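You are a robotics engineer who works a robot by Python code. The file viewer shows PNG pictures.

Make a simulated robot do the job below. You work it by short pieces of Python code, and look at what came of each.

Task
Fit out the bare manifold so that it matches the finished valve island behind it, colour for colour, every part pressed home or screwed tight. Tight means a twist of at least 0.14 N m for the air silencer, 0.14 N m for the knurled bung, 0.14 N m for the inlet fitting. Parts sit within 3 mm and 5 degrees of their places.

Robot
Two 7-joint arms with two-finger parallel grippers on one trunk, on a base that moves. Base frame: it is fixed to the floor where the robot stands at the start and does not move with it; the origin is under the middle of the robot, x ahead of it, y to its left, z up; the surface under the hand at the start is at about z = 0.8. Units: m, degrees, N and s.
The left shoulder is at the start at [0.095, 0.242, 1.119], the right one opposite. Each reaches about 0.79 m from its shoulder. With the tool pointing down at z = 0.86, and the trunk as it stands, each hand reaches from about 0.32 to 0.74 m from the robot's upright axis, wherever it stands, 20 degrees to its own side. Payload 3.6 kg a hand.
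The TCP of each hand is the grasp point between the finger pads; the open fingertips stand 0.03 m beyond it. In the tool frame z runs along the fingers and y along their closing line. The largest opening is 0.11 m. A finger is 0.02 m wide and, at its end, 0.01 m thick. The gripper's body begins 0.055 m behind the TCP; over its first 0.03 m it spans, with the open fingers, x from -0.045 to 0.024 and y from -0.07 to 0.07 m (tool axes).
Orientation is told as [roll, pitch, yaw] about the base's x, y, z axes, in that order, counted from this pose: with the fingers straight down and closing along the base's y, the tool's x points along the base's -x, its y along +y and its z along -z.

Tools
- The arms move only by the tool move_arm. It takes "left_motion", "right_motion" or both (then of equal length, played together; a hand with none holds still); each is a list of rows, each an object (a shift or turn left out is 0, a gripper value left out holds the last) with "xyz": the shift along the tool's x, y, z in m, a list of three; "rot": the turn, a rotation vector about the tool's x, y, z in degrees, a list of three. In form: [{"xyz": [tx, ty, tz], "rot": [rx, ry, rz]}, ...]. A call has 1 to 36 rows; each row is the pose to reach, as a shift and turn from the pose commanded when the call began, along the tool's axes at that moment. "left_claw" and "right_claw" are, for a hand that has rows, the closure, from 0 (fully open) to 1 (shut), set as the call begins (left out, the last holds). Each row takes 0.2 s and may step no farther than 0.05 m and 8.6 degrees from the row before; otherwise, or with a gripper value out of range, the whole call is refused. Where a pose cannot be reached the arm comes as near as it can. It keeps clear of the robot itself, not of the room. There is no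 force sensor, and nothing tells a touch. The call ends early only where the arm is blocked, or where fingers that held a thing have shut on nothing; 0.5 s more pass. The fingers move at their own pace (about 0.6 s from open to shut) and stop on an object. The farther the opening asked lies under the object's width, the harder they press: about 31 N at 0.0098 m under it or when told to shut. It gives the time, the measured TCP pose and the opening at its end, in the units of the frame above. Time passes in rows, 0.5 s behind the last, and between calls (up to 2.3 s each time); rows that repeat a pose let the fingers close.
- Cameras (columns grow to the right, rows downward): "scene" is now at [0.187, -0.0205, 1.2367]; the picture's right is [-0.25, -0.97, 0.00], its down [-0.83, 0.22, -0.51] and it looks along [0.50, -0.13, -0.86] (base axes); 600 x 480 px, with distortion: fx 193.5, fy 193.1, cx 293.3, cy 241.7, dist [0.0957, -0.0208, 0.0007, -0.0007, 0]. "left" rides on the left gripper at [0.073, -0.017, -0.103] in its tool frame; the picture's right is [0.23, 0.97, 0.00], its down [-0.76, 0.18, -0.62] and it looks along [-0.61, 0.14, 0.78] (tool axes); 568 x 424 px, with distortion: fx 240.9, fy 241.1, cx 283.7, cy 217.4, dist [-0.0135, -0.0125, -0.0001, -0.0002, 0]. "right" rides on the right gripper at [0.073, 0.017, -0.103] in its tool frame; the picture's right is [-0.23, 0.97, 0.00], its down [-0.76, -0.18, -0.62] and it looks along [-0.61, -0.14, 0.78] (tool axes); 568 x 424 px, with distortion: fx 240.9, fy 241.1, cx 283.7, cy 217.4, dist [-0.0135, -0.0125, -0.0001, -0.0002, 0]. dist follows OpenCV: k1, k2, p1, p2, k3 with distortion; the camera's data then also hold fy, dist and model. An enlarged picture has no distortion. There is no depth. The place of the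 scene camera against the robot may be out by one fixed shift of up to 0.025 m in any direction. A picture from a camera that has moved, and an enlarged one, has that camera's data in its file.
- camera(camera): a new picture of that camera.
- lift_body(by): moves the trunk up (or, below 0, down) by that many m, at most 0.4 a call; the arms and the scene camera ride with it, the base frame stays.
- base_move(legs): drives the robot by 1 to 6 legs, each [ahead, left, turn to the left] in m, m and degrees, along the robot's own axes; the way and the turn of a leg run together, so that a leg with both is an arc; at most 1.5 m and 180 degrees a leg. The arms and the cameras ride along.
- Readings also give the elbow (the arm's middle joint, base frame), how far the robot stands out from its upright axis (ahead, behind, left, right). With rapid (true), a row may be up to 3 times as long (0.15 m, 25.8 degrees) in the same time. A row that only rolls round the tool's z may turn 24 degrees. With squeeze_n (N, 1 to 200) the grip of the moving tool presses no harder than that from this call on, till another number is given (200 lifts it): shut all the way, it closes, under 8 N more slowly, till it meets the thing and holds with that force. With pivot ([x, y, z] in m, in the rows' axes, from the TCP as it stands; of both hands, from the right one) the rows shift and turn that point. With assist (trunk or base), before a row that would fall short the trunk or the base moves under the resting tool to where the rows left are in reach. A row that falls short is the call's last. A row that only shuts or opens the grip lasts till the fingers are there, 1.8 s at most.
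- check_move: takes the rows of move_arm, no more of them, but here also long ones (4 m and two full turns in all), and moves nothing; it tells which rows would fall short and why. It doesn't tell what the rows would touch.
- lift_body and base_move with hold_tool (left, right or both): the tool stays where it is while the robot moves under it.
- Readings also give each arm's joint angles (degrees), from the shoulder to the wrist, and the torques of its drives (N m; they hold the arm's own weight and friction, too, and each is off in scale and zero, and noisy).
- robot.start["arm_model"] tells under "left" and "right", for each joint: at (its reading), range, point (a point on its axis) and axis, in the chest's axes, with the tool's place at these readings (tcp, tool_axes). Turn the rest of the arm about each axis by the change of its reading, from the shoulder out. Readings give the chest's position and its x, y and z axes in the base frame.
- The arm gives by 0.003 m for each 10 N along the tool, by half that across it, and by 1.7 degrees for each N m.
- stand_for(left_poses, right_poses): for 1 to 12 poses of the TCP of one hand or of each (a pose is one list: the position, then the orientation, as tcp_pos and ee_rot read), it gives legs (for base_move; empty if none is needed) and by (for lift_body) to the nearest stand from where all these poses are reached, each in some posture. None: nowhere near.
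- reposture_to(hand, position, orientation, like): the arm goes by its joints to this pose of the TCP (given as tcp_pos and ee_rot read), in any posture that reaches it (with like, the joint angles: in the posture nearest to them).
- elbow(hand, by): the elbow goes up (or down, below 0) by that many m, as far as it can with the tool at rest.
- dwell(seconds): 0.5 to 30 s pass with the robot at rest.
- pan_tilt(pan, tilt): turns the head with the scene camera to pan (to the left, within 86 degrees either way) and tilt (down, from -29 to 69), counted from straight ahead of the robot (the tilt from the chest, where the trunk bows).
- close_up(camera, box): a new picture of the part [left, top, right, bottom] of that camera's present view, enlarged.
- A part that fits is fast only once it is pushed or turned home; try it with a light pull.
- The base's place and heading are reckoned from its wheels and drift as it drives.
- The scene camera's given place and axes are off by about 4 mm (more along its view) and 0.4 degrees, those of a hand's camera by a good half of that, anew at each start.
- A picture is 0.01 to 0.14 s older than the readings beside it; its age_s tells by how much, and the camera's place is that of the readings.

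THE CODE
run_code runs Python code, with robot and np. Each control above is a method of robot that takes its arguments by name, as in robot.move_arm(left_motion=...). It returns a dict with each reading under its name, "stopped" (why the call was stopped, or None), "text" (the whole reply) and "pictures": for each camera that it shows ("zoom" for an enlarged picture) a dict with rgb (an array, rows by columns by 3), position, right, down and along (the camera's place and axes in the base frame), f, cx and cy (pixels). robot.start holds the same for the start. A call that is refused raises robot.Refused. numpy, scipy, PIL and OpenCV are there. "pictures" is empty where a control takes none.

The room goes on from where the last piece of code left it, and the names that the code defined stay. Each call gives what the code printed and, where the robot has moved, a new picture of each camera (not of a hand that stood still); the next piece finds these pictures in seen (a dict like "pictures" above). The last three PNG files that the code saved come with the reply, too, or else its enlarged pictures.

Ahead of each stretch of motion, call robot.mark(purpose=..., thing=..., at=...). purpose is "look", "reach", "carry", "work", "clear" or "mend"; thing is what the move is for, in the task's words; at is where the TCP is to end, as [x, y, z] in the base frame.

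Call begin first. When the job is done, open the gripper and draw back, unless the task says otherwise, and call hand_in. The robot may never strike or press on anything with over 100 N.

Request:
begin()

```text
The code runs in /workdir/runs/start0.
t: 0.0
left_tcp_pos: [0.3488, -0.009, 1.1105]
left_ee_rot: [0.0, 0.0, 0.0]
left_width: 0.1104
left_joint angles: [140.5, 12.4, -92.8, 108.3, 159.0, -101.6, 124.6]
left_joint torques: [10.86, 1.96, 6.53, -2.2, -0.15, 0.03, -0.02]
left_elbow: [0.3435, 0.2817, 1.3103]
right_tcp_pos: [0.3789, -0.4262, 1.1416]
right_ee_rot: [0.1, 0.0, 0.1]
right_width: 0.1099
right_joint angles: [117.8, -19.5, 65.5, 108.3, 5.8, 146.7, 23.9]
right_joint torques: [15.72, -0.89, -6.72, -2.29, -0.14, -0.03, 0.15]
right_elbow: [0.3837, -0.1622, 1.2134]
trunk travel left (down, up): [-0.236, 0.527]
robot x, y, heading: [0.0006, 0.0009, -0.2]
stands out: [0.457, 0.285, 0.333, 0.496]
chest position: [0.0759, -0.001, 1.1223]
chest axes: [[0.9775, 0.0, -0.2111], [0.0, 1.0, 0.0001], [0.2111, -0.0001, 0.9775]]
head pan, tilt: [-14.5, 59.0]
at 0 s; pictures: scene, right, left
```

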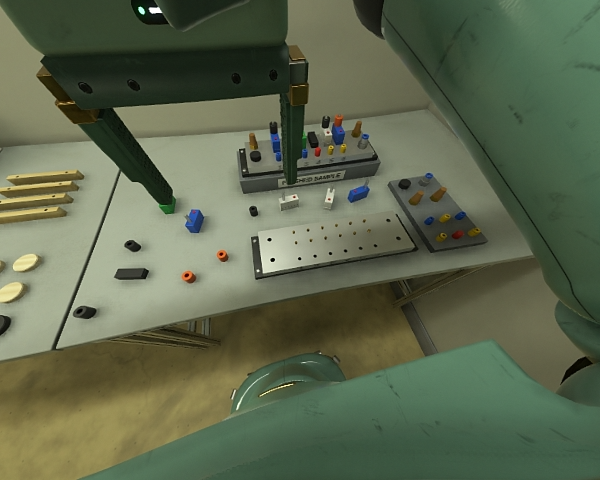

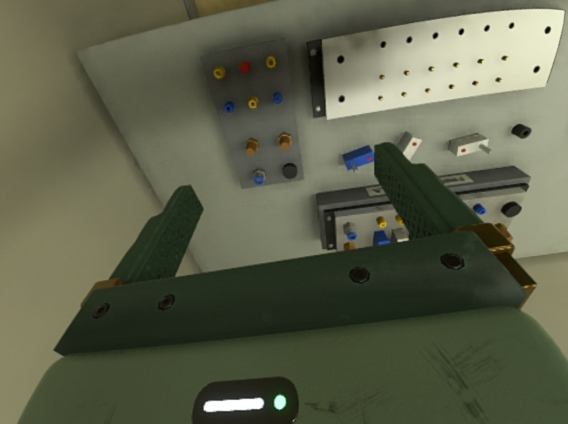

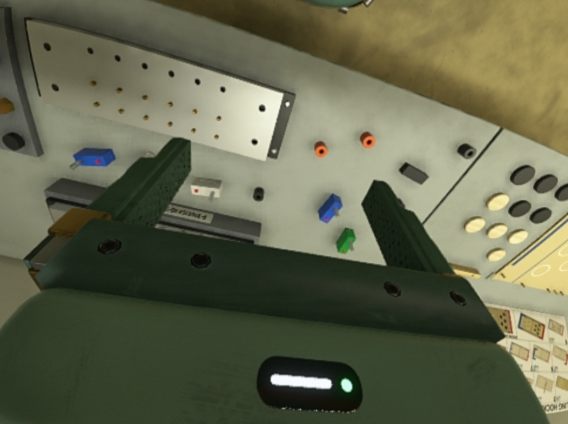

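```python
import pprint
from PIL import Image
print(robot.start.keys())
pprint.pprint(robot.start['arm_model'])
print({k:(v if k!='rgb' else v.shape) for k,v in robot.start['pictures']['scene'].items()})
r=robot.close_up(camera='scene',box=[225,100,385,220])
print({k:(v if k!='rgb' else v.shape) for k,v in r['pictures']['zoom'].items()})
Z1=r['pictures']['zoom']
Z2=robot.close_up(camera='scene',box=[370,150,510,270])['pictures']['zoom']
Z3=robot.close_up(camera='scene',box=[60,180,270,340])['pictures']['zoom']
```

```text
dict_keys(['stopped', 'text', 't', 'left_tcp_pos', 'left_ee_rot', 'left_width', 'left_joint angles', 'left_joint torques', 'left_elbow', 'right_tcp_pos', 'right_ee_rot', 'right_width', 'right_joint angles', 'right_joint torques', 'right_elbow', 'trunk travel left (down, up)', 'robot x, y, heading', 'stands out', 'chest position', 'chest axes', 'head pan, tilt', 'pictures', 'arm_model'])
{'left': {'at': [140.55, 12.4, -92.77, 108.25, 159.01, -101.61, 124.55],
          'axis': [[0.0, -1.0, 0.0001],
                   [-0.7725, 0.0001, 0.635],
                   [-0.6202, -0.2147, -0.7545],
                   [0.765, 0.0471, -0.6423],
                   [0.0296, 0.9937, 0.1081],
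                   [-0.8033, 0.4905, 0.3379],
                   [-0.2116, -0.0001, 0.9774]],
          'point': [[0.0193, 0.1738, 0.0001],
                    [0.0193, 0.2418, 0.0001],
                    [0.0774, 0.2619, 0.0708],
                    [0.2179, 0.2803, 0.2395],
                    [0.2339, 0.1858, 0.2517],
                    [0.2281, -0.0088, 0.2305],
                    [0.2397, -0.0088, 0.1767]],
          'range': [[-66.0, 170.0],
                    [-23.0, 147.0],
                    [-147.0, 147.0],
                    [2.0, 144.0],
                    [-164.0, 164.0],
                    [-164.0, 164.0],
                    [-172.0, 172.0]],
          'slides': [False, False, False, False, False, False, False],
          'tcp': [0.2683, -0.0088, 0.0448],
          'tool_axes': [[-0.9774, -0.0008, -0.2116],
                        [-0.0008, 1.0, -0.0001],
                        [0.2116, 0.0001, -0.9774]]},
 'right': {'at': [117.85, -19.49, 65.55, 108.32, 5.83, 146.66, 23.86],
           'axis': [[0.0, -1.0, 0.0001],
                    [0.4676, -0.0001, -0.8839],
                    [0.8333, 0.3336, 0.4408],
                    [0.5477, -0.3903, -0.7401],
                    [-0.1908, -0.9195, 0.3437],
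                    [0.448, -0.792, -0.4148],
                    [0.2115, 0.0, -0.9774]],
           'point': [[0.0193, -0.1736, 0.0002],
                     [0.0193, -0.2416, 0.0002],
                     [0.0973, -0.2104, 0.0414],
                     [0.2815, -0.1625, 0.1525],
                     [0.2876, -0.2459, 0.201],
                     [0.2503, -0.426, 0.2683],
                     [0.2619, -0.426, 0.2146]],
           'range': [[-66.0, 170.0],
                     [-23.0, 147.0],
                     [-147.0, 147.0],
                     [2.0, 144.0],
                     [-164.0, 164.0],
                     [-164.0, 164.0],
                     [-172.0, 172.0]],
           'slides': [False, False, False, False, False, False, False],
           'tcp': [0.2904, -0.426, 0.0826],
           'tool_axes': [[-0.9774, 0.0001, -0.2115],
                         [0.0001, 1.0, 0.0001],
                         [0.2115, 0.0, -0.9774]]}}
{'position': array([ 0.187 , -0.0205,  1.2367]), 'right': array([-2.511e-01, -9.680e-01,  1.000e-04]), 'down': array([-0.83  ,  0.2152, -0.5145]), 'along': array([ 0.498 , -0.1292, -0.8575]), 'f': 193.5, 'cx': 293.3, 'cy': 241.7, 'fy': 193.1, 'dist': array([ 0.0957, -0.0208,  0.0007, -0.0007,  0.    ]), 'model': 'radial', 'age_s': 0.023, 'rgb': (480, 600, 3)}
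{'position': array([ 0.187 , -0.0205,  1.2367]), 'right': array([-2.511e-01, -9.680e-01,  1.000e-04]), 'down': array([-0.83  ,  0.2152, -0.5145]), 'along': array([ 0.498 , -0.1292, -0.8575]), 'f': 738.0, 'cx': 257.0, 'cy': 540.0, 'age_s': 0.023, 'rgb': (479, 600, 3)}
at 0 s; pictures: 002_zoom.png, 003_zoom.png, 004_zoom.png
```

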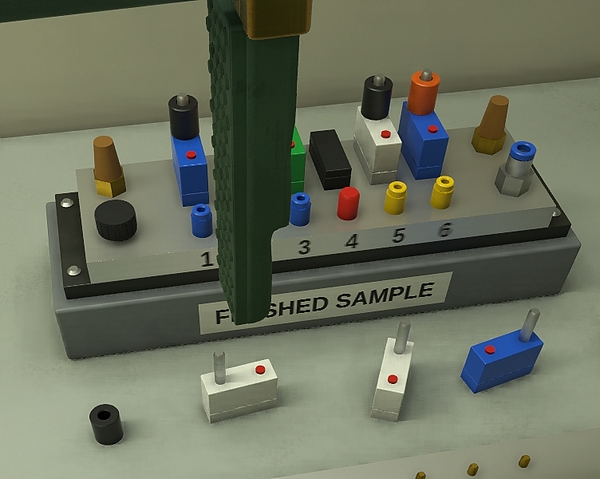

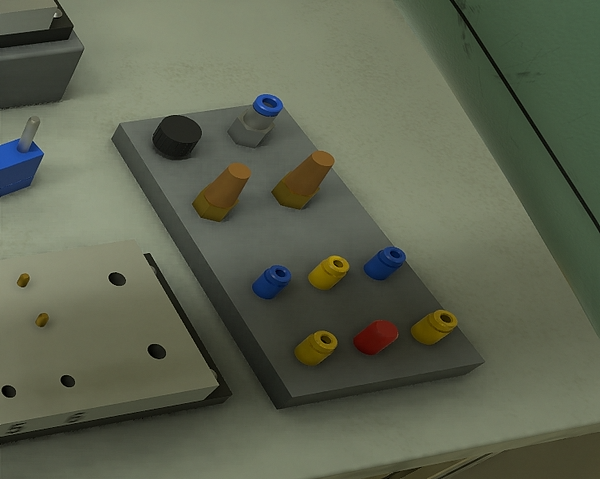

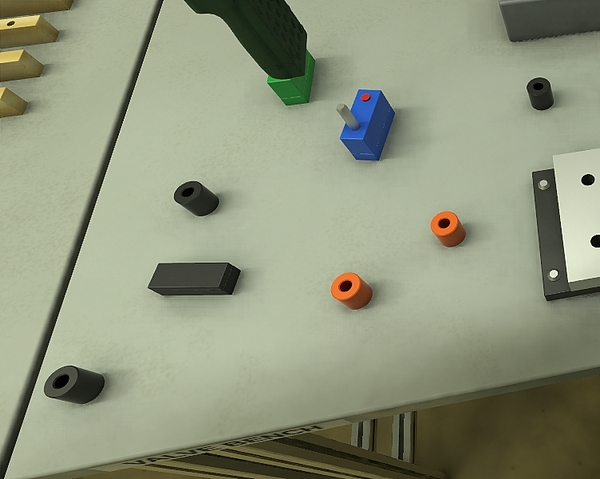

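```python
Z4=robot.close_up(camera='scene',box=[240,180,430,300])['pictures']['zoom']
Z5=robot.close_up(camera='right',box=[300,120,560,280])['pictures']['zoom']
Z6=robot.close_up(camera='left',box=[280,100,500,270])['pictures']['zoom']
for z in (Z4,Z5,Z6): print({k:(v if k!='rgb' else v.shape) for k,v in z.items()})
```

```text
{'position': array([ 0.187 , -0.0205,  1.2367]), 'right': array([-2.511e-01, -9.680e-01,  1.000e-04]), 'down': array([-0.83  ,  0.2152, -0.5145]), 'along': array([ 0.498 , -0.1292, -0.8575]), 'f': 629.3, 'cx': 171.9, 'cy': 244.8, 'age_s': 0.023, 'rgb': (479, 600, 3)}
{'position': array([ 0.3046, -0.409 ,  1.2465]), 'right': array([ 0.2267,  0.974 , -0.0011]), 'down': array([ 0.761 , -0.1764,  0.6244]), 'along': array([ 0.608 , -0.1422, -0.7811]), 'f': 494.0, 'cx': -33.4, 'cy': 248.7, 'age_s': 0.034, 'rgb': (421, 568, 3)}
{'position': array([ 0.2771, -0.027 ,  1.2125]), 'right': array([-0.2271,  0.9739,  0.0016]), 'down': array([0.7613, 0.1766, 0.624 ]), 'along': array([ 0.6073,  0.1428, -0.7815]), 'f': 580.4, 'cx': 19.4, 'cy': 291.4, 'age_s': 0.026, 'rgb': (421, 568, 3)}
at 0 s; pictures: 005_zoom.png, 006_zoom.png, 007_zoom.png
```

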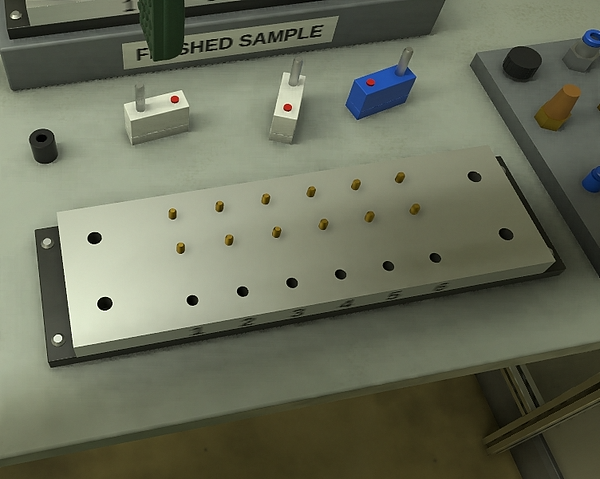

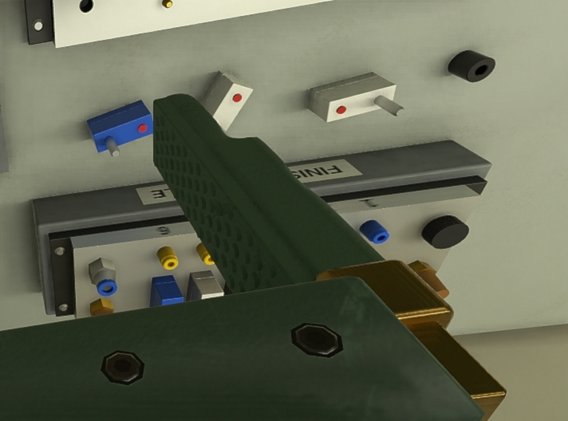

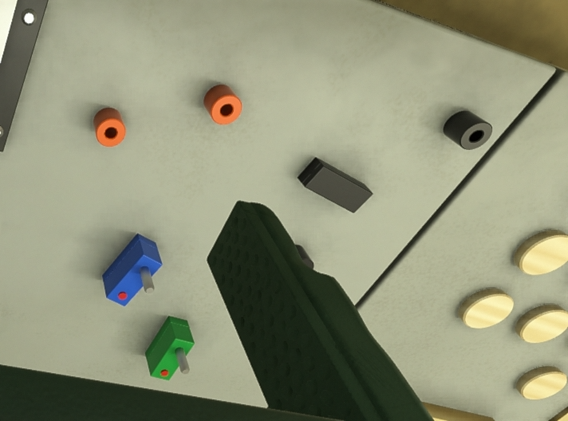

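```python
import cv2, numpy as np, time
from scipy.spatial.transform import Rotation as Rot
from PIL import Image, ImageDraw
np.set_printoptions(precision=4,suppress=True,linewidth=160)
def camR(p): return np.array([p['right'],p['down'],p['along']],float)
def camK(p): return np.array([[p['f'],0,p['cx']],[0,p.get('fy',p['f']),p['cy']],[0,0,1.]])
def camD(p): return np.array(p['dist'],float) if 'dist' in p else np.zeros(5)
def proj(p,P):
    P=np.atleast_2d(np.array(P,float)); Q=(P-np.array(p['position']))@camR(p).T
    uv,_=cv2.projectPoints(Q,np.zeros(3),np.zeros(3),camK(p),camD(p)); uv=uv.reshape(-1,2)
    return uv[0] if len(uv)==1 else uv
def ray(p,uv):
    n=cv2.undistortPointsIter(np.array(uv,float).reshape(1,1,2),camK(p),camD(p),None,None,(3,100,1e-10)).ravel()
    d=np.linalg.solve(camR(p),np.array([n[0],n[1],1.])); return d/np.linalg.norm(d)
def onz(p,uv,z):
    d=ray(p,uv); o=np.array(p['position']); return o+d*(z-o[2])/d[2]
def tri(obs):
    A=np.zeros((3,3)); b=np.zeros(3)
    for p,uv in obs:
        d=ray(p,uv); M=np.eye(3)-np.outer(d,d); A+=M; b+=M@np.array(p['position'])
    X=np.linalg.solve(A,b)
    res=[np.linalg.norm(np.cross(X-np.array(p['position']),ray(p,uv))) for p,uv in obs]
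    return X,np.array(res)
def cam(c): return robot.camera(camera=c)['pictures'][c]
def zoom(c,P,w=100,base=None):
    base=base or cam(c); u,v=proj(base,P); H,W=base['rgb'].shape[:2]; h=w*H/W
    l=min(max(u-w/2,0),W-w); t=min(max(v-h/2,0),H-h)
    return robot.close_up(camera=c,box=[int(l),int(t),int(l+w),int(t+h)])['pictures']['zoom']
def save(p,name):
    Image.fromarray(p['rgb'] if isinstance(p,dict) else p).save(name)
def mosaic(ps,name,cols=2):
    ims=[p['rgb'] if isinstance(p,dict) else p for p in ps]
    h=max(i.shape[0] for i in ims); w=max(i.shape[1] for i in ims); rows=(len(ims)+cols-1)//cols
    M=np.zeros((rows*h,cols*w,3),np.uint8)
    for k,i in enumerate(ims): M[(k//cols)*h:(k//cols)*h+i.shape[0],(k%cols)*w:(k%cols)*w+i.shape[1]]=i
    Image.fromarray(M).save(name)
S0=cam('scene');L0=cam('left');R0=cam('right')
for n,s,l,r in [('BL',(269.5,239.5),(254,141),(536.5,69.5)),('FL',(272.5,260),(262,108),(547.5,30)),('BR',(386.5,220.5),(55,87.5),(341.5,99)),('FR',(396.5,238.5),(47,47),(340.5,59.5))]:
    print(n,tri([(S0,s),(L0,l),(R0,r)]),tri([(L0,l),(R0,r)]))
ZL=robot.close_up(camera='left',box=[10,5,300,185])['pictures']['zoom']
ZR=robot.close_up(camera='right',box=[300,0,568,150])['pictures']['zoom']
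ZR2=robot.close_up(camera='right',box=[170,40,350,195])['pictures']['zoom']
```

```text
BL (array([ 0.4356, -0.0343,  0.8298]), array([0.0106, 0.0072, 0.0038])) (array([ 0.4313, -0.0399,  0.8311]), array([0.0009, 0.0009]))
FL (array([ 0.3814, -0.0304,  0.8283]), array([0.0097, 0.0064, 0.0039])) (array([ 0.3779, -0.0361,  0.8306]), array([0., 0.]))
BR (array([ 0.4193, -0.3371,  0.8257]), array([0.009 , 0.0047, 0.0045])) (array([ 0.4154, -0.3397,  0.8261]), array([0., 0.]))
FR (array([ 0.3647, -0.3339,  0.8255]), array([0.0083, 0.0039, 0.0046])) (array([ 0.3611, -0.3364,  0.8265]), array([0.0007, 0.0007]))
at 0 s; pictures: 011_zoom.png, 012_zoom.png, 013_zoom.png
```

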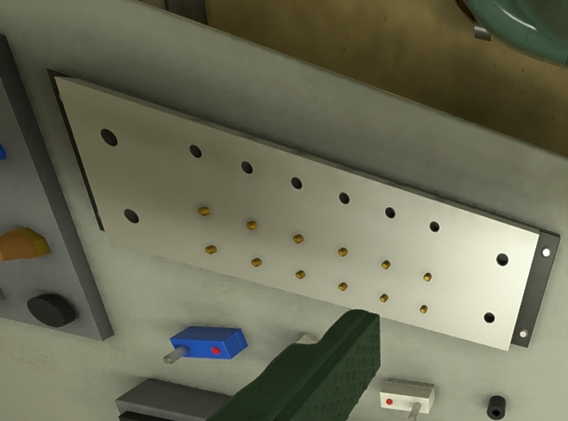

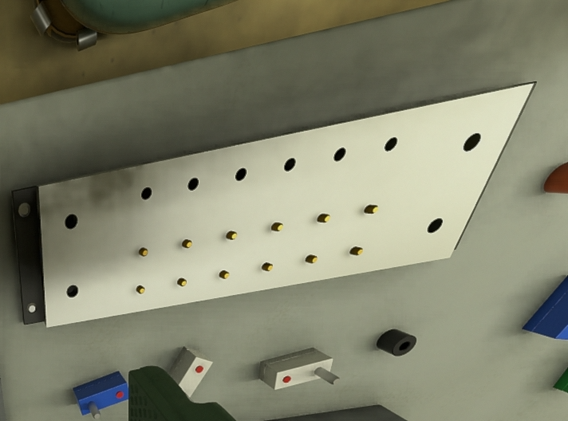

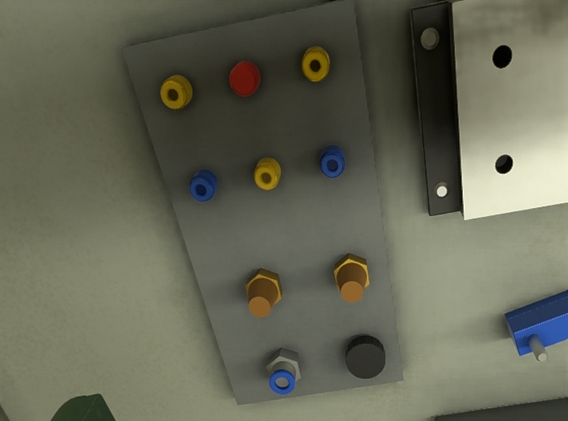

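```python
from scipy import ndimage as ndi
def dark_blob(p,uv,rad=25):
    g=p['rgb'].astype(float).mean(2); u,v=int(round(uv[0])),int(round(uv[1]))
    H,W=g.shape; l,t=max(u-rad,0),max(v-rad,0); c=g[t:min(v+rad+1,H),l:min(u+rad+1,W)]
    bg=np.median(np.r_[c[0],c[-1],c[:,0],c[:,-1]])
    m=c<bg*0.68; m=ndi.binary_fill_holes(m); lab,n=ndi.label(m)
    if n==0: return None
    best=None
    for i in range(1,n+1):
        ys,xs=np.nonzero(lab==i)
        if len(xs)<30: continue
        d=np.hypot(xs.mean()+l-uv[0],ys.mean()+t-uv[1])
        if best is None or d<best[0]: best=(d,i)
    if best is None: return None
    cs,_=cv2.findContours((lab==best[1]).astype(np.uint8),cv2.RETR_EXTERNAL,cv2.CHAIN_APPROX_NONE)
    hull=cv2.convexHull(cs[0]); mm=np.zeros(c.shape,np.uint8); cv2.fillConvexPoly(mm,hull,1)
    cs,_=cv2.findContours(mm,cv2.RETR_EXTERNAL,cv2.CHAIN_APPROX_NONE)
    e=cv2.fitEllipse(cs[0]); return np.array([e[0][0]+l,e[0][1]+t]),e[1]
def conv(pa,uv,pb):  # same camera, other zoom
    return proj(pb,np.array(pa['position'])+ray(pa,uv)*0.4)
names=['BL','FL','BR','FR','h1','h2','h3','h4','h5','h6']
gu={'scene':(Z4,[(94.5,238),(104.5,303.5),(474.5,176.5),(506,234),(192,300),(242.5,291.5),(292,283),(340.5,274),(388.5,266),(435,258)]),
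 'left':(ZL,[(489,317),(502,259.5),(131,216),(109,137.5),(434.5,227),(390.5,213),(344.5,198.5),(296.5,183),(247,167.5),(195,151)]),
 'right':(ZR,[(435,225.5),(472,142),(72.5,291),(71,221.5),(391,144.5),(339.5,154.5),(290,164.5),(241,174.5),(193,184),(146.5,193.5)])}
B0={'scene':S0,'left':L0,'right':R0}
H0={}
tiles=[]
for c,(z,uvs) in gu.items():
    for n,uv in zip(names,uvs):
        P=onz(z,uv,0.828); zz=zoom(c,P,w=95,base=B0[c]); b=dark_blob(zz,proj(zz,P),rad=36)
        H0[(c,n)]=(zz,b[0]); u,v=b[0]
        im=np.pad(zz['rgb'],((40,40),(40,40),(0,0)))[int(v):int(v)+80,int(u):int(u)+80].copy(); im[40,:]=(255,0,0); im[:,40]=(255,0,0); tiles.append(im)
mosaic(tiles,'t.png',10)
for n in names: print(n,*tri([H0[('left',n)],H0[('right',n)]]),onz(*H0[('scene',n)],0.828))
```

```text
BL [ 0.4321 -0.0389  0.8305] [0. 0.] [ 0.4453 -0.0264  0.828 ]
FL [ 0.3781 -0.0357  0.8308] [0.0002 0.0002] [ 0.3891 -0.023   0.828 ]
BR [ 0.4155 -0.3394  0.8262] [0.0001 0.0001] [ 0.4253 -0.3355  0.828 ]
FR [ 0.3609 -0.3362  0.8266] [0.0005 0.0005] [ 0.3697 -0.332   0.828 ]
h1 [ 0.3656 -0.095   0.8303] [0.0003 0.0003] [ 0.3759 -0.0847  0.828 ]
h2 [ 0.3636 -0.1308  0.83  ] [0.0003 0.0003] [ 0.3735 -0.1218  0.828 ]
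h3 [ 0.3614 -0.1668  0.8296] [0.0003 0.0003] [ 0.3712 -0.1589  0.828 ]
h4 [ 0.3594 -0.2028  0.8289] [0.0004 0.0004] [ 0.3689 -0.1959  0.828 ]
h5 [ 0.3573 -0.2388  0.8284] [0.0004 0.0004] [ 0.3665 -0.2329  0.828 ]
h6 [ 0.3553 -0.275   0.8278] [0.0004 0.0004] [ 0.3642 -0.27    0.828 ]
at 0 s; pictures: t.png
```

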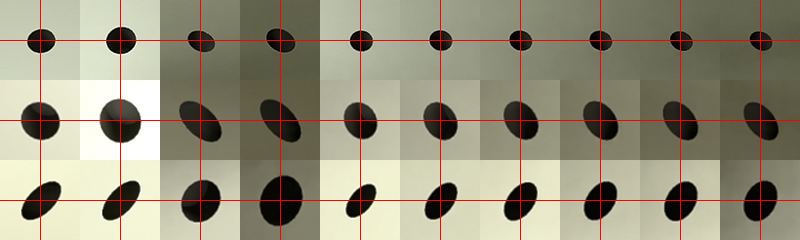

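```python
from scipy.optimize import least_squares
CAL={'scene':np.zeros(6),'left':np.zeros(6),'right':np.zeros(6)}
def ortho(R):
    u,s,vt=np.linalg.svd(R); return u@vt
def fix(p,c,cal=None):
    k=(cal or CAL)[c]; R=ortho(camR(p)); q=dict(p)
    q['position']=np.array(p['position'])+R.T@k[3:]
    R2=Rot.from_rotvec(k[:3]).as_matrix().T@R
    q['right'],q['down'],q['along']=R2; return q
# manifold frame: a = back (approx +x), b = left (approx +y); origin on the row of fitting holes, at the middle
def mpt(M,a,b,h=0):
    c,s=np.cos(M[3]),np.sin(M[3]); return np.array([M[0]+c*a-s*b,M[1]+s*a+c*b,M[2]+h])
def holes(G):
    d={'h%d'%(i+1):(0,G[0]*(2.5-i)) for i in range(6)}
    d.update(FL=(G[2],G[1]),FR=(G[2],-G[1]),BL=(G[3],G[1]),BR=(G[3],-G[1])); return d
def res0(x):
    M=x[:4];G=x[4:8];cal={'scene':x[8:14],'left':x[14:20],'right':x[20:26]};hh=holes(G);r=[]
    for (c,n),(p,uv) in H0.items():
        r+=list((proj(fix(p,c,cal),mpt(M,*hh[n]))-uv)/0.5)
    r+=list(cal['scene'][:3]/np.radians(.4))+list(cal['scene'][3:]/0.015)
    for c in('left','right'): r+=list(cal[c][:3]/np.radians(.2))+list(cal[c][3:]/0.002)
    return np.array(r)
x0=np.r_[0.36,-0.185,0.828,np.radians(-3.2),0.036,0.15,0.009,0.063,np.zeros(18)]
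s=least_squares(res0,x0,x_scale=0.001); x=s.x; sd=np.sqrt(np.diag(np.linalg.inv(s.jac.T@s.jac)))
print(x[:4],np.degrees(x[3]),sd[:4],x[4:8],sd[4:8]); print(x[8:].reshape(3,6)); print(np.std(s.fun[:60]))
M=x[:4].copy();G=x[4:8].copy();CAL={'scene':x[8:14].copy(),'left':x[14:20].copy(),'right':x[20:26].copy()}
a=robot.close_up(camera='scene',box=[230,105,330,185])['pictures']['zoom'];b=robot.close_up(camera='scene',box=[290,100,390,180])['pictures']['zoom']
c_=robot.close_up(camera='scene',box=[272,160,372,240])['pictures']['zoom'];d=robot.close_up(camera='scene',box=[385,165,485,245])['pictures']['zoom']
SA,SB,SC,SD=a,b,c_,d
mosaic([a,b,c_,d],'t.png')
FL1=robot.close_up(camera='left',box=[90,120,230,225])['pictures']['zoom'];FL2=robot.close_up(camera='left',box=[330,165,470,270])['pictures']['zoom']
FR1=robot.close_up(camera='right',box=[100,170,240,275])['pictures']['zoom'];FR2=robot.close_up(camera='right',box=[345,125,485,230])['pictures']['zoom']
mosaic([FL1,FL2,FR1,FR2],'f.png')
```

```text
[ 0.3608 -0.1868  0.8326 -0.0595] -3.4104332807755195 [0.0017 0.0015 0.0034 0.0023] [0.0359 0.1498 0.009  0.0629] [0.0003 0.0011 0.0001 0.0005]
[[-0.0015  0.0072 -0.0042  0.0118  0.0039  0.0097]
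 [-0.0008 -0.0056 -0.0029  0.0005  0.001  -0.0021]
 [-0.0017  0.002   0.001   0.     -0.0008  0.002 ]]
0.26380339046335677
at 0 s; pictures: t.png, f.png
```

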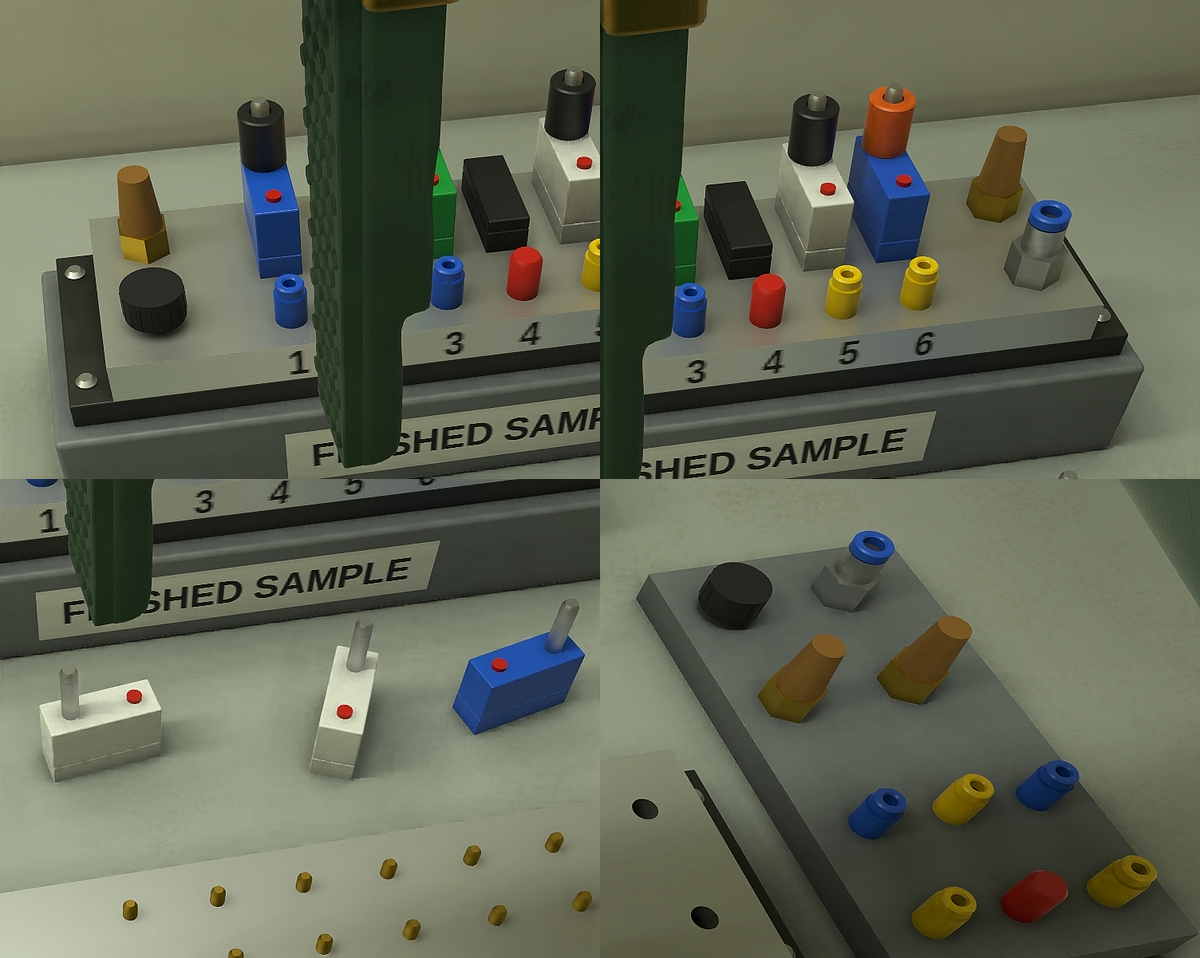

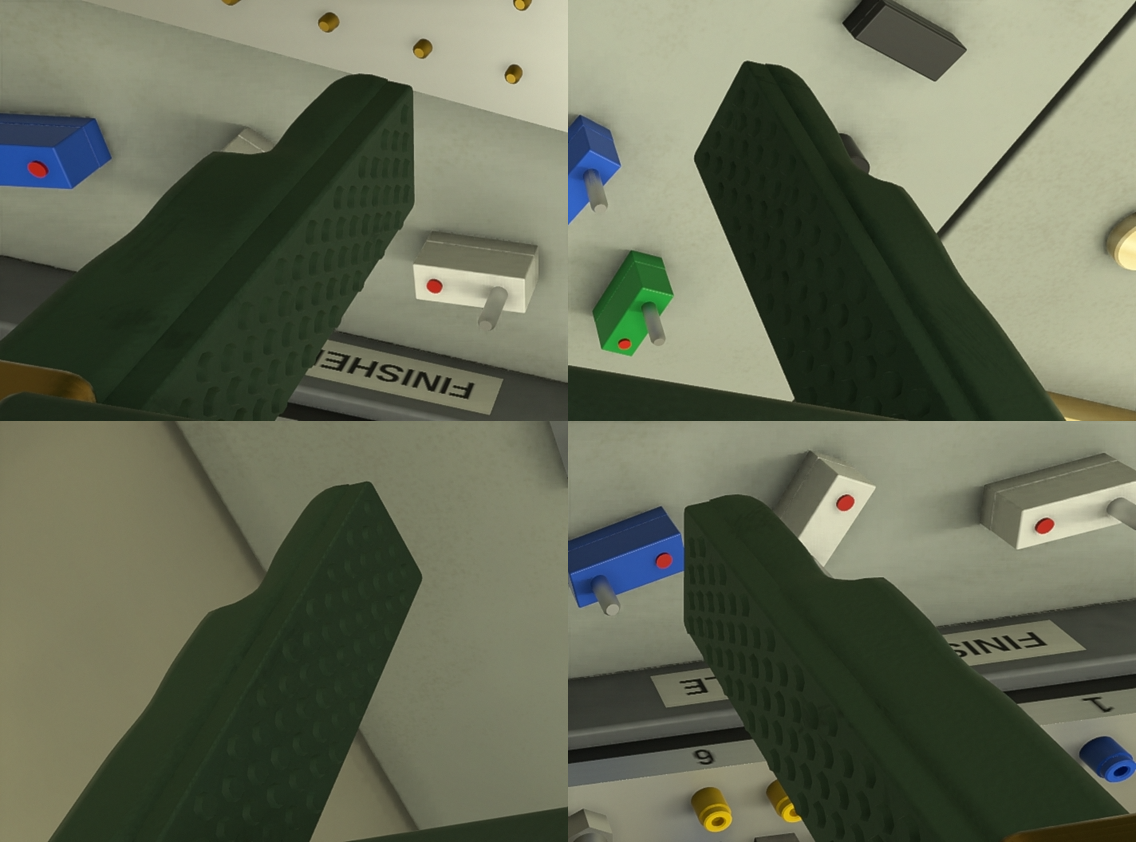

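```python
R_0=np.diag([-1.,1,-1])
def RofE(e): return Rot.from_euler('xyz',e,degrees=True).as_matrix()@R_0
def EofR(R): return Rot.from_matrix(R@R_0).as_euler('xyz',degrees=True)
st=robot.start
def tcp(r,h): return np.array(r[h+'_tcp_pos'],float),RofE(r[h+'_ee_rot'])
FO=[('left',FL1,(412.5,86.5),1,-1),('left',FL1,(414,203),-1,-1),('left',FL2,(179,60.5),1,1),('left',FL2,(126,159),-1,1),
('right',FR1,(371,60),1,-1),('right',FR1,(422.5,157.5),-1,-1),('right',FR2,(117,86),1,1),('right',FR2,(116,203),-1,1)]
for h,p,uv,sx,sy in FO:
    t,R=tcp(st,h)
    for q in (p,fix(p,h)):
        o=R.T@(q['position']-t); d=R.T@ray(q,uv); X=o+d*(sy*0.055-o[1])/d[1]; print(h,sx,sy,X,o,end=' | ')
    print()
rr=robot.camera(camera='left'); print(rr.keys()); print(rr['text'])
for h,p in(('left',L0),('right',R0)):
    t,R=tcp(st,h); print(camR(p)@R)
```

```text
left 1 -1 [ 0.0141 -0.055   0.0235] [ 0.0717 -0.018  -0.102 ] | left 1 -1 [ 0.0152 -0.055   0.0193] [ 0.0723 -0.0177 -0.1043] | 
left -1 -1 [-0.0039 -0.055   0.0238] [ 0.0717 -0.018  -0.102 ] | left -1 -1 [-0.0025 -0.055   0.0194] [ 0.0723 -0.0177 -0.1043] | 
left 1 1 [0.0111 0.055  0.0305] [ 0.0717 -0.018  -0.102 ] | left 1 1 [0.0108 0.055  0.0295] [ 0.0723 -0.0177 -0.1043] | 
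left -1 1 [-0.0087  0.055   0.0307] [ 0.0717 -0.018  -0.102 ] | left -1 1 [-0.0091  0.055   0.0297] [ 0.0723 -0.0177 -0.1043] | 
right 1 -1 [ 0.0135 -0.055   0.0214] [ 0.0743  0.0175 -0.1049] | right 1 -1 [ 0.0125 -0.055   0.0238] [ 0.0737  0.0174 -0.1028] | 
right -1 -1 [-0.0052 -0.055   0.0209] [ 0.0743  0.0175 -0.1049] | right -1 -1 [-0.0062 -0.055   0.0232] [ 0.0737  0.0174 -0.1028] | 
right 1 1 [0.0113 0.055  0.0264] [ 0.0743  0.0175 -0.1049] | right 1 1 [0.0106 0.055  0.0278] [ 0.0737  0.0174 -0.1028] | 
right -1 1 [-0.0082  0.055   0.0269] [ 0.0743  0.0175 -0.1049] | right -1 1 [-0.0088  0.055   0.0282] [ 0.0737  0.0174 -0.1028] | 
dict_keys(['stopped', 'text', 'taken', 'pictures'])
taken
[[ 0.2271  0.9739 -0.0016]
 [-0.7613  0.1766 -0.624 ]
 [-0.6073  0.1428  0.7815]]
[[-0.2284  0.9736  0.0028]
 [-0.7607 -0.1766 -0.6247]
 [-0.6078 -0.1446  0.7808]]
at 0 s; pictures: none, as the robot has not moved
```

```python
def Rz(d): return Rot.from_euler('z',d,degrees=True).as_matrix()
# primitives, in mm, local frame. ('box',x0,x1,y0,y1,z0,z1) ('cyl',cx,cy,r0,r1,z0,z1[,flags]) ('hex',af,z0,z1) ('ring',cx,cy,r,z)
def prim_planes(pr,sh=0.15):
    if pr[0]=='box':
        _,x0,x1,y0,y1,z0,z1=pr[:7]
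        return np.array([[1,0,0],[-1,0,0],[0,1,0],[0,-1,0],[0,0,1],[0,0,-1.]]),np.array([x1,-x0,y1,-y0,z1,-z0])-sh
    if pr[0]=='cyl':
        _,cx,cy,r0,r1,z0,z1=pr[:7]; a=np.arange(36)*np.pi/18; k=(r0-r1)/(z1-z0)
        N=np.c_[np.cos(a),np.sin(a),np.full(36,k)]; d=N@np.array([cx,cy,z0])+r0
        return np.r_[N,[[0,0,1],[0,0,-1]]],np.r_[d,z1,-z0]-sh
    if pr[0]=='hex':
        _,af,z0,z1=pr[:4]; a=np.arange(6)*np.pi/3+np.pi/6
        return np.r_[np.c_[np.cos(a),np.sin(a),np.zeros(6)],[[0,0,1],[0,0,-1]]],np.r_[np.full(6,af/2),z1,-z0]-sh
def seg(a,b,n=10):
    a=np.array(a,float);b=np.array(b,float);t=(np.arange(n)+1)/(n+1); return a+np.outer(t,b-a),np.tile((b-a)/np.linalg.norm(b-a),(n,1))
def circ(cx,cy,r,z,n=36):
    a=np.arange(n)*2*np.pi/n; return np.c_[cx+r*np.cos(a),cy+r*np.sin(a),np.full(n,z)],np.c_[-np.sin(a),np.cos(a),np.zeros(n)]
def prim_edges(pr,o):
    E=[]
    if pr[0] in('box','hex'):
        if pr[0]=='box': _,x0,x1,y0,y1,z0,z1=pr[:7]; V=[(x0,y0),(x1,y0),(x1,y1),(x0,y1)]; fl=pr[7] if len(pr)>7 else 'tbs'; n=16
        else: _,af,z0,z1=pr[:4]; V=[(af/3**.5*np.cos(i*np.pi/3),af/3**.5*np.sin(i*np.pi/3)) for i in range(6)]; fl=pr[4] if len(pr)>4 else 'tbs'; n=8
        for i in range(len(V)):
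            a,b=V[i],V[(i+1)%len(V)]
            if 't' in fl:E.append(seg((*a,z1),(*b,z1),n))
            if 'b' in fl:E.append(seg((*a,z0),(*b,z0),n))
            if 's' in fl:E.append(seg((*a,z0),(*a,z1),n))
    elif pr[0]=='cyl':
        _,cx,cy,r0,r1,z0,z1=pr[:7]; fl=pr[7] if len(pr)>7 else 'tbs'
        if 't' in fl:E.append(circ(cx,cy,r1,z1))
        if 'b' in fl:E.append(circ(cx,cy,r0,z0))
        if 's' in fl:
            D=np.hypot(o[0]-cx,o[1]-cy); ph=np.arctan2(o[1]-cy,o[0]-cx); k=(r0-r1)/(z1-z0)
            da=np.arccos(np.clip((r0-k*(o[2]-z0))/D,-1,1))
            for a in(ph+da,ph-da): E.append(seg((cx+r0*np.cos(a),cy+r0*np.sin(a),z0),(cx+r1*np.cos(a),cy+r1*np.sin(a),z1),10))
    elif pr[0]=='ring': E.append(circ(*pr[1:5]))
    elif pr[0]=='line': E.append(seg(pr[1],pr[2],16))
    if not E: return np.zeros((0,3)),np.zeros((0,3))
    return np.vstack([e[0] for e in E]),np.vstack([e[1] for e in E])
# body = (prims, pos(m), R)
def edges(bodies,o):
    Ps=[];Ts=[]
    for prs,t,R in bodies:
        ol=R.T@(o-t)*1000
        for pr in prs:
            P,T=prim_edges(pr,ol); Ps.append(P@R.T/1000+t); Ts.append(T@R.T)
    return np.vstack(Ps),np.vstack(Ts)
def visible(P,bodies,o,sh=0.15):
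    vis=np.ones(len(P),bool)
    for prs,t,R in bodies:
        ol=R.T@(o-t)*1000; Pl=(P-t)@R*1000; D=ol-Pl
        for pr in prs:
            pl=prim_planes(pr,sh)
            if pl is None: continue
            N,d=pl; num=d[None]-Pl@N.T; den=D@N.T; den=np.where(abs(den)<1e-9,1e-9,den); tt=num/den
            t0=np.where(den<0,tt,-1e9).max(1); t1=np.where(den>0,tt,1e9).min(1)
            vis&=~((np.maximum(t0,0)<np.minimum(t1,1)))
    return vis
def fproj(p,P):
    if 'dist' in p: return np.atleast_2d(proj(p,P))
    Q=(P-p['position'])@camR(p).T; return np.c_[p['f']*Q[:,0]/Q[:,2]+p['cx'],p['f']*Q[:,1]/Q[:,2]+p['cy']]
def simg(p):
    if '_s' not in p: p['_s']=cv2.GaussianBlur(np.sqrt(p['rgb'].astype(np.float32)+4)*12,(0,0),0.8)
    return p['_s']
def search(p,q,P,T,rng,thr=1.5):
    uv=fproj(q,P); d=fproj(q,P+T*1e-4)-uv; d/=np.linalg.norm(d,axis=1)[:,None]+1e-12; n=np.c_[-d[:,1],d[:,0]]
    s=np.arange(-rng-1,rng+1.01,0.5); X=(uv[:,None,:]+n[:,None,:]*s[None,:,None]).astype(np.float32)
    im=simg(p); pr=np.stack([ndi.map_coordinates(im[...,k],[X[...,1],X[...,0]],order=1,mode='nearest') for k in range(3)],-1)
    g=np.linalg.norm(pr[:,2:]-pr[:,:-2],axis=2); ss=s[1:-1]
    pk=np.zeros_like(g); pk[:,1:-1]=np.where((g[:,1:-1]>=g[:,:-2])&(g[:,1:-1]>=g[:,2:]),g[:,1:-1],0)
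    i=(np.sqrt(pk)*np.exp(-0.5*(ss/(rng*0.8))**2)).argmax(1); i=np.clip(i,1,len(ss)-2); k=np.arange(len(P))
    a,b,c=g[k,i-1],g[k,i],g[k,i+1]; off=ss[i]+0.5*np.clip(0.5*(a-c)/(a-2*b+c-1e-9),-1,1)
    H,W=im.shape[:2]; ok=(pk[k,i]>thr*2)&(uv[:,0]>3)&(uv[:,0]<W-4)&(uv[:,1]>3)&(uv[:,1]<H-4)
    return uv+n*off[:,None],n,ok,np.minimum(b/12,1)
def efit(fun,x0,views,rngs=(12,8,5,3,2),prior=None,occ=None,camfun=None,ret=False):
    # fun(x)->bodies ; views=[(cam,pic)] ; prior = sigmas round x0
    x=np.array(x0,float); x00=x.copy(); cf=camfun or (lambda x,i,c,p: fq[i]); fq=[fix(p,c) if c else p for c,p in views]
    for rng in rngs:
        B=fun(x); C=[]
        for i,(c,p) in enumerate(views):
            q=cf(x,i,c,p); P,T=edges(B,q['position']); v=visible(P,B,q['position'])
            oc=occ[i] if isinstance(occ,dict) else occ
            if oc: v&=visible(P,oc,q['position'],-0.7)
            m,n,ok,w=search(p,q,P,T,rng); v&=ok; C.append((v,m[v],n[v],w[v]))
        def r(x):
            B=fun(x); out=[]
            for i,((c,p),(v,m,n,w)) in enumerate(zip(views,C)):
                q=cf(x,i,c,p); P,_=edges(B,q['position']); 
                if v.any(): out.append(((fproj(q,P[v])-m)*n).sum(1)*w)
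            if prior is not None: out.append(np.repeat((x-x00)/np.array(prior)/4,16))
            return np.concatenate(out)
        s=least_squares(r,x,loss='cauchy',f_scale=max(0.5,rng/4),diff_step=None,max_nfev=15); x=s.x
    n=sum(c[0].sum() for c in C); info=dict(n=int(n),mad=round(float(np.median(abs(s.fun[:n]))),2),inl=round(float((abs(s.fun[:n])<0.7).mean()),2))
    return (x,info,C) if ret else (x,info)
def over(p,c,bodies,occ=None,crop=None,sc=1,col=(255,0,255)):
    q=fix(p,c) if c else p; P,T=edges(bodies,q['position']); v=visible(P,bodies,q['position'])
    if occ: v&=visible(P,occ,q['position'],-0.7)
    uva=fproj(q,P); uv=uva[v]; im=p['rgb']
    if crop:
        ce=(uva.max(0)+uva.min(0))/2; h=int(max(uva.max(0)-uva.min(0))/2*1.25+8); l,t=int(ce[0])-h,int(ce[1])-h
        im=np.array(Image.fromarray(im).crop((l,t,l+2*h,t+2*h))); uv=uv-[l,t]; sc=crop/(2*h)
    im=cv2.resize(im,None,fx=sc,fy=sc,interpolation=cv2.INTER_CUBIC)
    for u in (uv+0.5)*sc-0.5: cv2.circle(im,(int(round(u[0]*16)),int(round(u[1]*16))),10,col,-1,cv2.LINE_AA,4)
    return im
# calibration again with fingers and round dimensions
G=np.array([0.036,0.15,0.009,0.063])
CT={'left':np.array([0.073,-0.017,-0.103]),'right':np.array([0.073,0.017,-0.103])}
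_r=ortho(np.array([[0.2278,0.9737,0],[-0.7610,0.1778,-0.6243],[-0.6076,0.1425,0.7812]]))
CR={'left':_r,'right':np.diag([-1.,1,1])@_r@np.diag([1.,-1,1])}
def tool_of(p,h):
    R=ortho(camR(p)).T@CR[h]; return np.array(p['position'])-R@CT[h],R
def res1(x):
    M=x[:4];cal={'scene':x[4:10],'left':x[10:16],'right':x[16:22]};hh=holes(G);r=[]
    for (c,n),(p,uv) in H0.items():
        dp={'scene':np.zeros(3),'left':x[25:28],'right':x[28:31]}[c]
        r+=list((proj(fix(p,c,cal),mpt(M,*hh[n])-dp)-uv)/0.3)
    for h,p,uv,sx,sy in FO:
        t,R=tool_of(p,h); r+=list((proj(fix(p,h,cal),t+R@np.array([sx*x[22],sy*x[23],x[24]]))-uv)/1.5)
    r+=list(cal['scene'][:3]/np.radians(.4))+list(cal['scene'][3:]/0.015)+[(x[23]-0.055)/0.0005,(x[24]-0.03)/0.003]+list(x[25:31]/0.0008)
    for c in('left','right'): r+=list(cal[c][:3]/np.radians(.2))+list(cal[c][3:]/0.002)
    return np.array(r)
s=least_squares(res1,np.r_[M,CAL['scene'],CAL['left'],CAL['right'],0.01,0.055,0.03,np.zeros(6)],x_scale=0.001); x=s.x; sd=np.sqrt(np.diag(np.linalg.inv(s.jac.T@s.jac)))
print(x[:4],np.degrees(x[3]),sd[:4]);print(x[4:22].reshape(3,6),x[22:],sd[22:25]); print(s.fun[60:76])
M=x[:4].copy();CAL={'scene':x[4:10].copy(),'left':x[10:16].copy(),'right':x[16:22].copy()}
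sc=fix(SC,'scene');fl=fix(FL1,'left');z5=fix(Z5,'right')
print('btn',tri([(sc,(134,216)),(fl,(434.5,286.5)),(z5,(341.5,110))]))
print('stem',tri([(sc,(68.5,191)),(fl,(486,324))]))
for a,b in [((41,227),(530,312)),((148,201),(415,301)),((161,230),(414,264)),((50,259),(532,275)),((56,302),(539,246)),((159.5,275),(431,233))]: print(tri([(sc,a),(fl,b)]))
```

```text
[ 0.3632 -0.1858  0.8315 -0.0614] -3.5158615866988434 [0.0009 0.0006 0.0014 0.0012]
[[-0.0028  0.0089 -0.0028  0.0093  0.0019  0.0111]
 [-0.0003 -0.0073 -0.0017  0.0009  0.0031  0.0013]
 [-0.0029  0.0013  0.0027  0.0013 -0.0005  0.002 ]] [ 0.0095  0.0554  0.0275 -0.0008  0.0005  0.0008  0.0008 -0.0004 -0.0008] [0.0001 0.0004 0.0015]
[ 0.3064 -0.5849  0.154   0.9063 -0.8385  0.4897  0.1816 -0.6302 -0.6101  0.5866  0.3037 -0.7053 -0.0164 -0.2619  0.4958  0.2631]
btn (array([ 0.5498, -0.131 ,  0.8365]), array([0.0001, 0.0001, 0.    ]))
stem (array([ 0.5461, -0.1009,  0.8628]), array([0.0001, 0.0001]))
(array([ 0.5585, -0.0886,  0.8308]), array([0.0015, 0.0015]))
(array([ 0.5705, -0.1438,  0.8225]), array([0.0003, 0.0003]))
(array([ 0.5422, -0.1415,  0.8325]), array([0.0002, 0.0002]))
(array([ 0.531 , -0.0873,  0.8398]), array([0.0012, 0.0012]))
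(array([ 0.5391, -0.0907,  0.801 ]), array([0.0005, 0.0005]))
(array([ 0.5449, -0.143 ,  0.799 ]), array([0.0001, 0.0001]))
at 0 s; pictures: none, as the robot has not moved
```

```python
ZT=0.8
def fingers(p,h,w):
    t,R=tool_of(p,h); w=w*500
    return [([('box',-10,10,w,w+10,-60,28,''),('box',-10,10,-w-10,-w,-60,28,''),('box',-11,11,w,w+16,-60,2,''),('box',-11,11,-w-16,-w,-60,2,''),('box',-45,24,-70,70,-85,-52,'')],t,R)]
# valve frame: +x toward the stem (back), z=0 bottom
def valve(L=52,W=18,H=34,sx=15,sr=3.5,sh=62,bx=-15,br=3.5,bh=2):
    return [('box',-L/2,L/2,-W/2,W/2,0,H),('cyl',sx,0,sr,sr,H,sh-2,'sb'),('cyl',sx,0,sr,sr-1.2,sh-2,sh,'t'),('cyl',bx,0,br,br,H,H+bh,'tb')]
def body(prs,x,y,z,a): return (prs,np.array([x,y,z])/1000.,Rz(a))
def views_of(P,cams,w=95):
    return [(c,zoom(c,P,w,B0[c])) for c in cams]
def occs(V,wl=0.11,wr=0.11): return {i:(fingers(p,c,wl if c=='left' else wr) if c!='scene' else None) for i,(c,p) in enumerate(V)}
V=views_of([0.548,-0.116,0.83],['scene','left','right'])
f=lambda x:[body(valve(*x[4:]),*x[:4])]
x,info=efit(f,[548,-116,800,97,52,18,34,15,3.5,62,-15,3.5,2],V,occ=occs(V)); print(x,info)
mosaic([over(p,c,f(x),crop=500) for c,p in V],'t.png',3)
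```

```text
[ 548.561  -115.0801  802.7614   93.9865   51.2692   19.6903   31.8412   13.9182    3.9177   59.1188  -15.9762    3.3853    2.272 ] {'n': 739, 'mad': 0.33, 'inl': 0.84}
at 0 s; pictures: t.png
```

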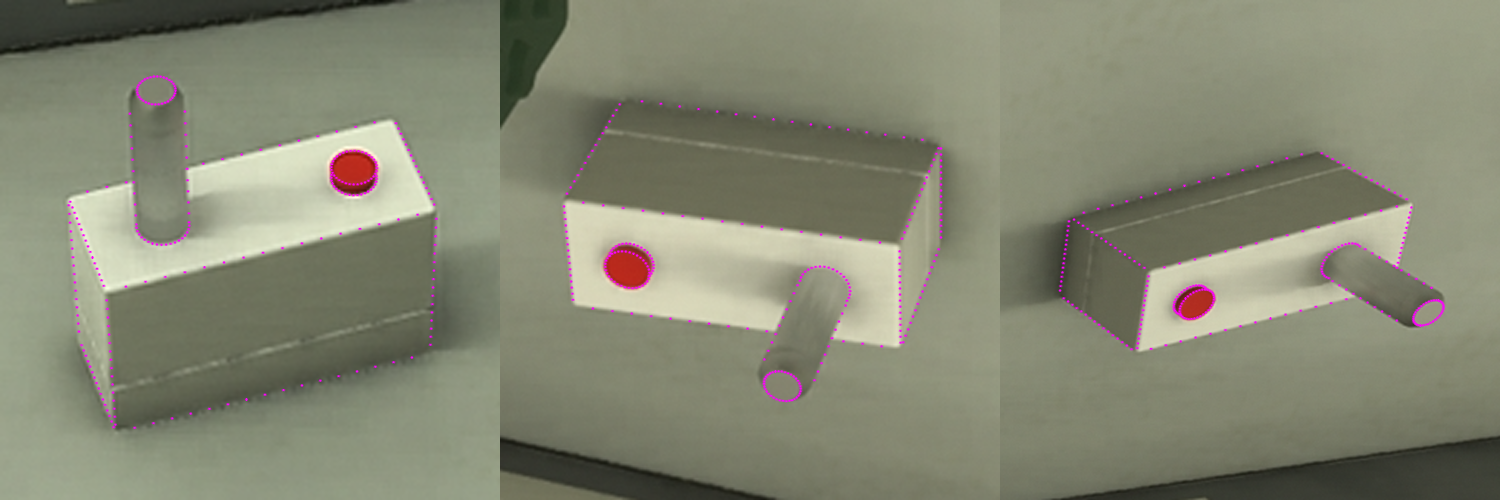

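```python
VAL=valve(51.5,19.7,32,14,3.95,59.3,-16,3.45,2.2)
PARTS={'W1':x[:4].copy()}
z3=fix(Z3,'scene');z6=fix(Z6,'left');sc=fix(SC,'scene')
def vinit(p,btn,stem):
    b=onz(p,btn,0.8365);s=onz(p,stem,0.8615);d=(s-b)[:2];a=np.arctan2(d[1],d[0]); c=b[:2]+d*16/30; return [c[0]*1000,c[1]*1000,802.3,np.degrees(a)]
ims=[]
for n,x0,cs in [('W2',vinit(sc,(345,232),(365,144)),['scene','right']),('B2',vinit(sc,(499.5,185),(571,124)),['scene','left','right']),('B1',vinit(z6,(122.5,296),(150,288)),['scene','left']),('G',vinit(z6,(164.5,373),(185.5,370)),['left'])]:
    V=views_of(np.array(x0[:3])/1000+[0,0,.03],cs); f=lambda x:[body(VAL,*x)]
    x,info=efit(f,x0,V,occ=occs(V),prior=[9,9,0.1 if len(cs)==1 else 9,30]); print(n,x,info); PARTS[n]=x
    ims+=[over(p,c,f(x),crop=250) for c,p in V]
def coil(r=10,h=22,ri=4.5): return [('cyl',0,0,r,r,0,h),('ring',0,0,ri,h)]
for n,uv,cs in [('O1',(445,223),['scene','left']),('O2',(346,286),['scene','left']),('K1',(539,86),['scene','left','right']),('K2',(188,191),['scene']),('K3',(61,381),['scene','left'])]:
    P=onz(z3,uv,0.8245); V=views_of(P,cs); f=lambda x:[body(coil(*x[3:]),*x[:3],0)]
    x,info=efit(f,[P[0]*1e3,P[1]*1e3,802.3,10,22,4.5],V,occ=occs(V),prior=[9,9,0.1 if len(cs)==1 else 9,9,9,9]); print(n,x,info); PARTS[n]=np.r_[x[:3],0]
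    ims+=[over(p,c,f(x),crop=250) for c,p in V]
a=onz(z3,(154,276),0.82);b=onz(z3,(223,279),0.82);P=(a+b)/2;d=a-b
V=views_of(P,['scene','left']); f=lambda x:[body([('box',-x[4]/2,x[4]/2,-x[5]/2,x[5]/2,0,x[6])],*x[:4])]
x,info=efit(f,[P[0]*1e3,P[1]*1e3,802.3,np.degrees(np.arctan2(d[1],d[0])),52,20,17],V); print('BP',x,info); PARTS['BP']=x[:4]
ims+=[over(p,c,f(x),crop=250) for c,p in V]
mosaic(ims,'t.png',5)
zl=fix(ZL,'left');zr=fix(ZR,'right');z4=fix(Z4,'scene')
def tom(P): return Rz(-np.degrees(M[3]))@(P-M[:3])*1000
print(tom(tri([(zr,(374,209.5)),(z4,(180,245.5))])[0]),tom(tri([(zr,(358.5,251.5)),(z4,(172,211))])[0]))
```

```text
W2 [ 531.9665 -227.4725  802.2403  -29.1497] {'n': 360, 'mad': 0.27, 'inl': 0.87}
B2 [ 530.9798 -314.6808  801.7224  -79.933 ] {'n': 790, 'mad': 0.43, 'inl': 0.73}
B1 [546.3933 131.5631 799.1285 162.0437] {'n': 525, 'mad': 0.61, 'inl': 0.55}
G [623.2408 195.9629 802.2899 175.825 ] {'n': 89, 'mad': 0.49, 'inl': 0.7}
O1 [430.9611  74.1935 799.288   10.3317  21.2235   4.3395] {'n': 221, 'mad': 0.49, 'inl': 0.65}
O2 [398.4172 148.2271 794.572   10.4377  22.9797   4.3166] {'n': 220, 'mad': 0.43, 'inl': 0.7}
K1 [545.3376 -16.7367 804.001   10.3279  20.6594   4.1477] {'n': 319, 'mad': 0.34, 'inl': 0.75}
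K2 [507.0136 266.0619 802.3001  10.3888  20.7548   4.2024] {'n': 106, 'mad': 0.13, 'inl': 0.99}
K3 [375.2762 329.7487 797.299   10.5033  21.1584   4.3325] {'n': 206, 'mad': 0.32, 'inl': 0.72}
BP [438.8631 263.2541 797.0265  76.0871  51.7811  19.7539  16.1289] {'n': 268, 'mad': 0.29, 'inl': 0.82}
[40.3211 90.4866  7.3103] [70.3715 90.32    7.2908]
at 0 s; pictures: t.png
```

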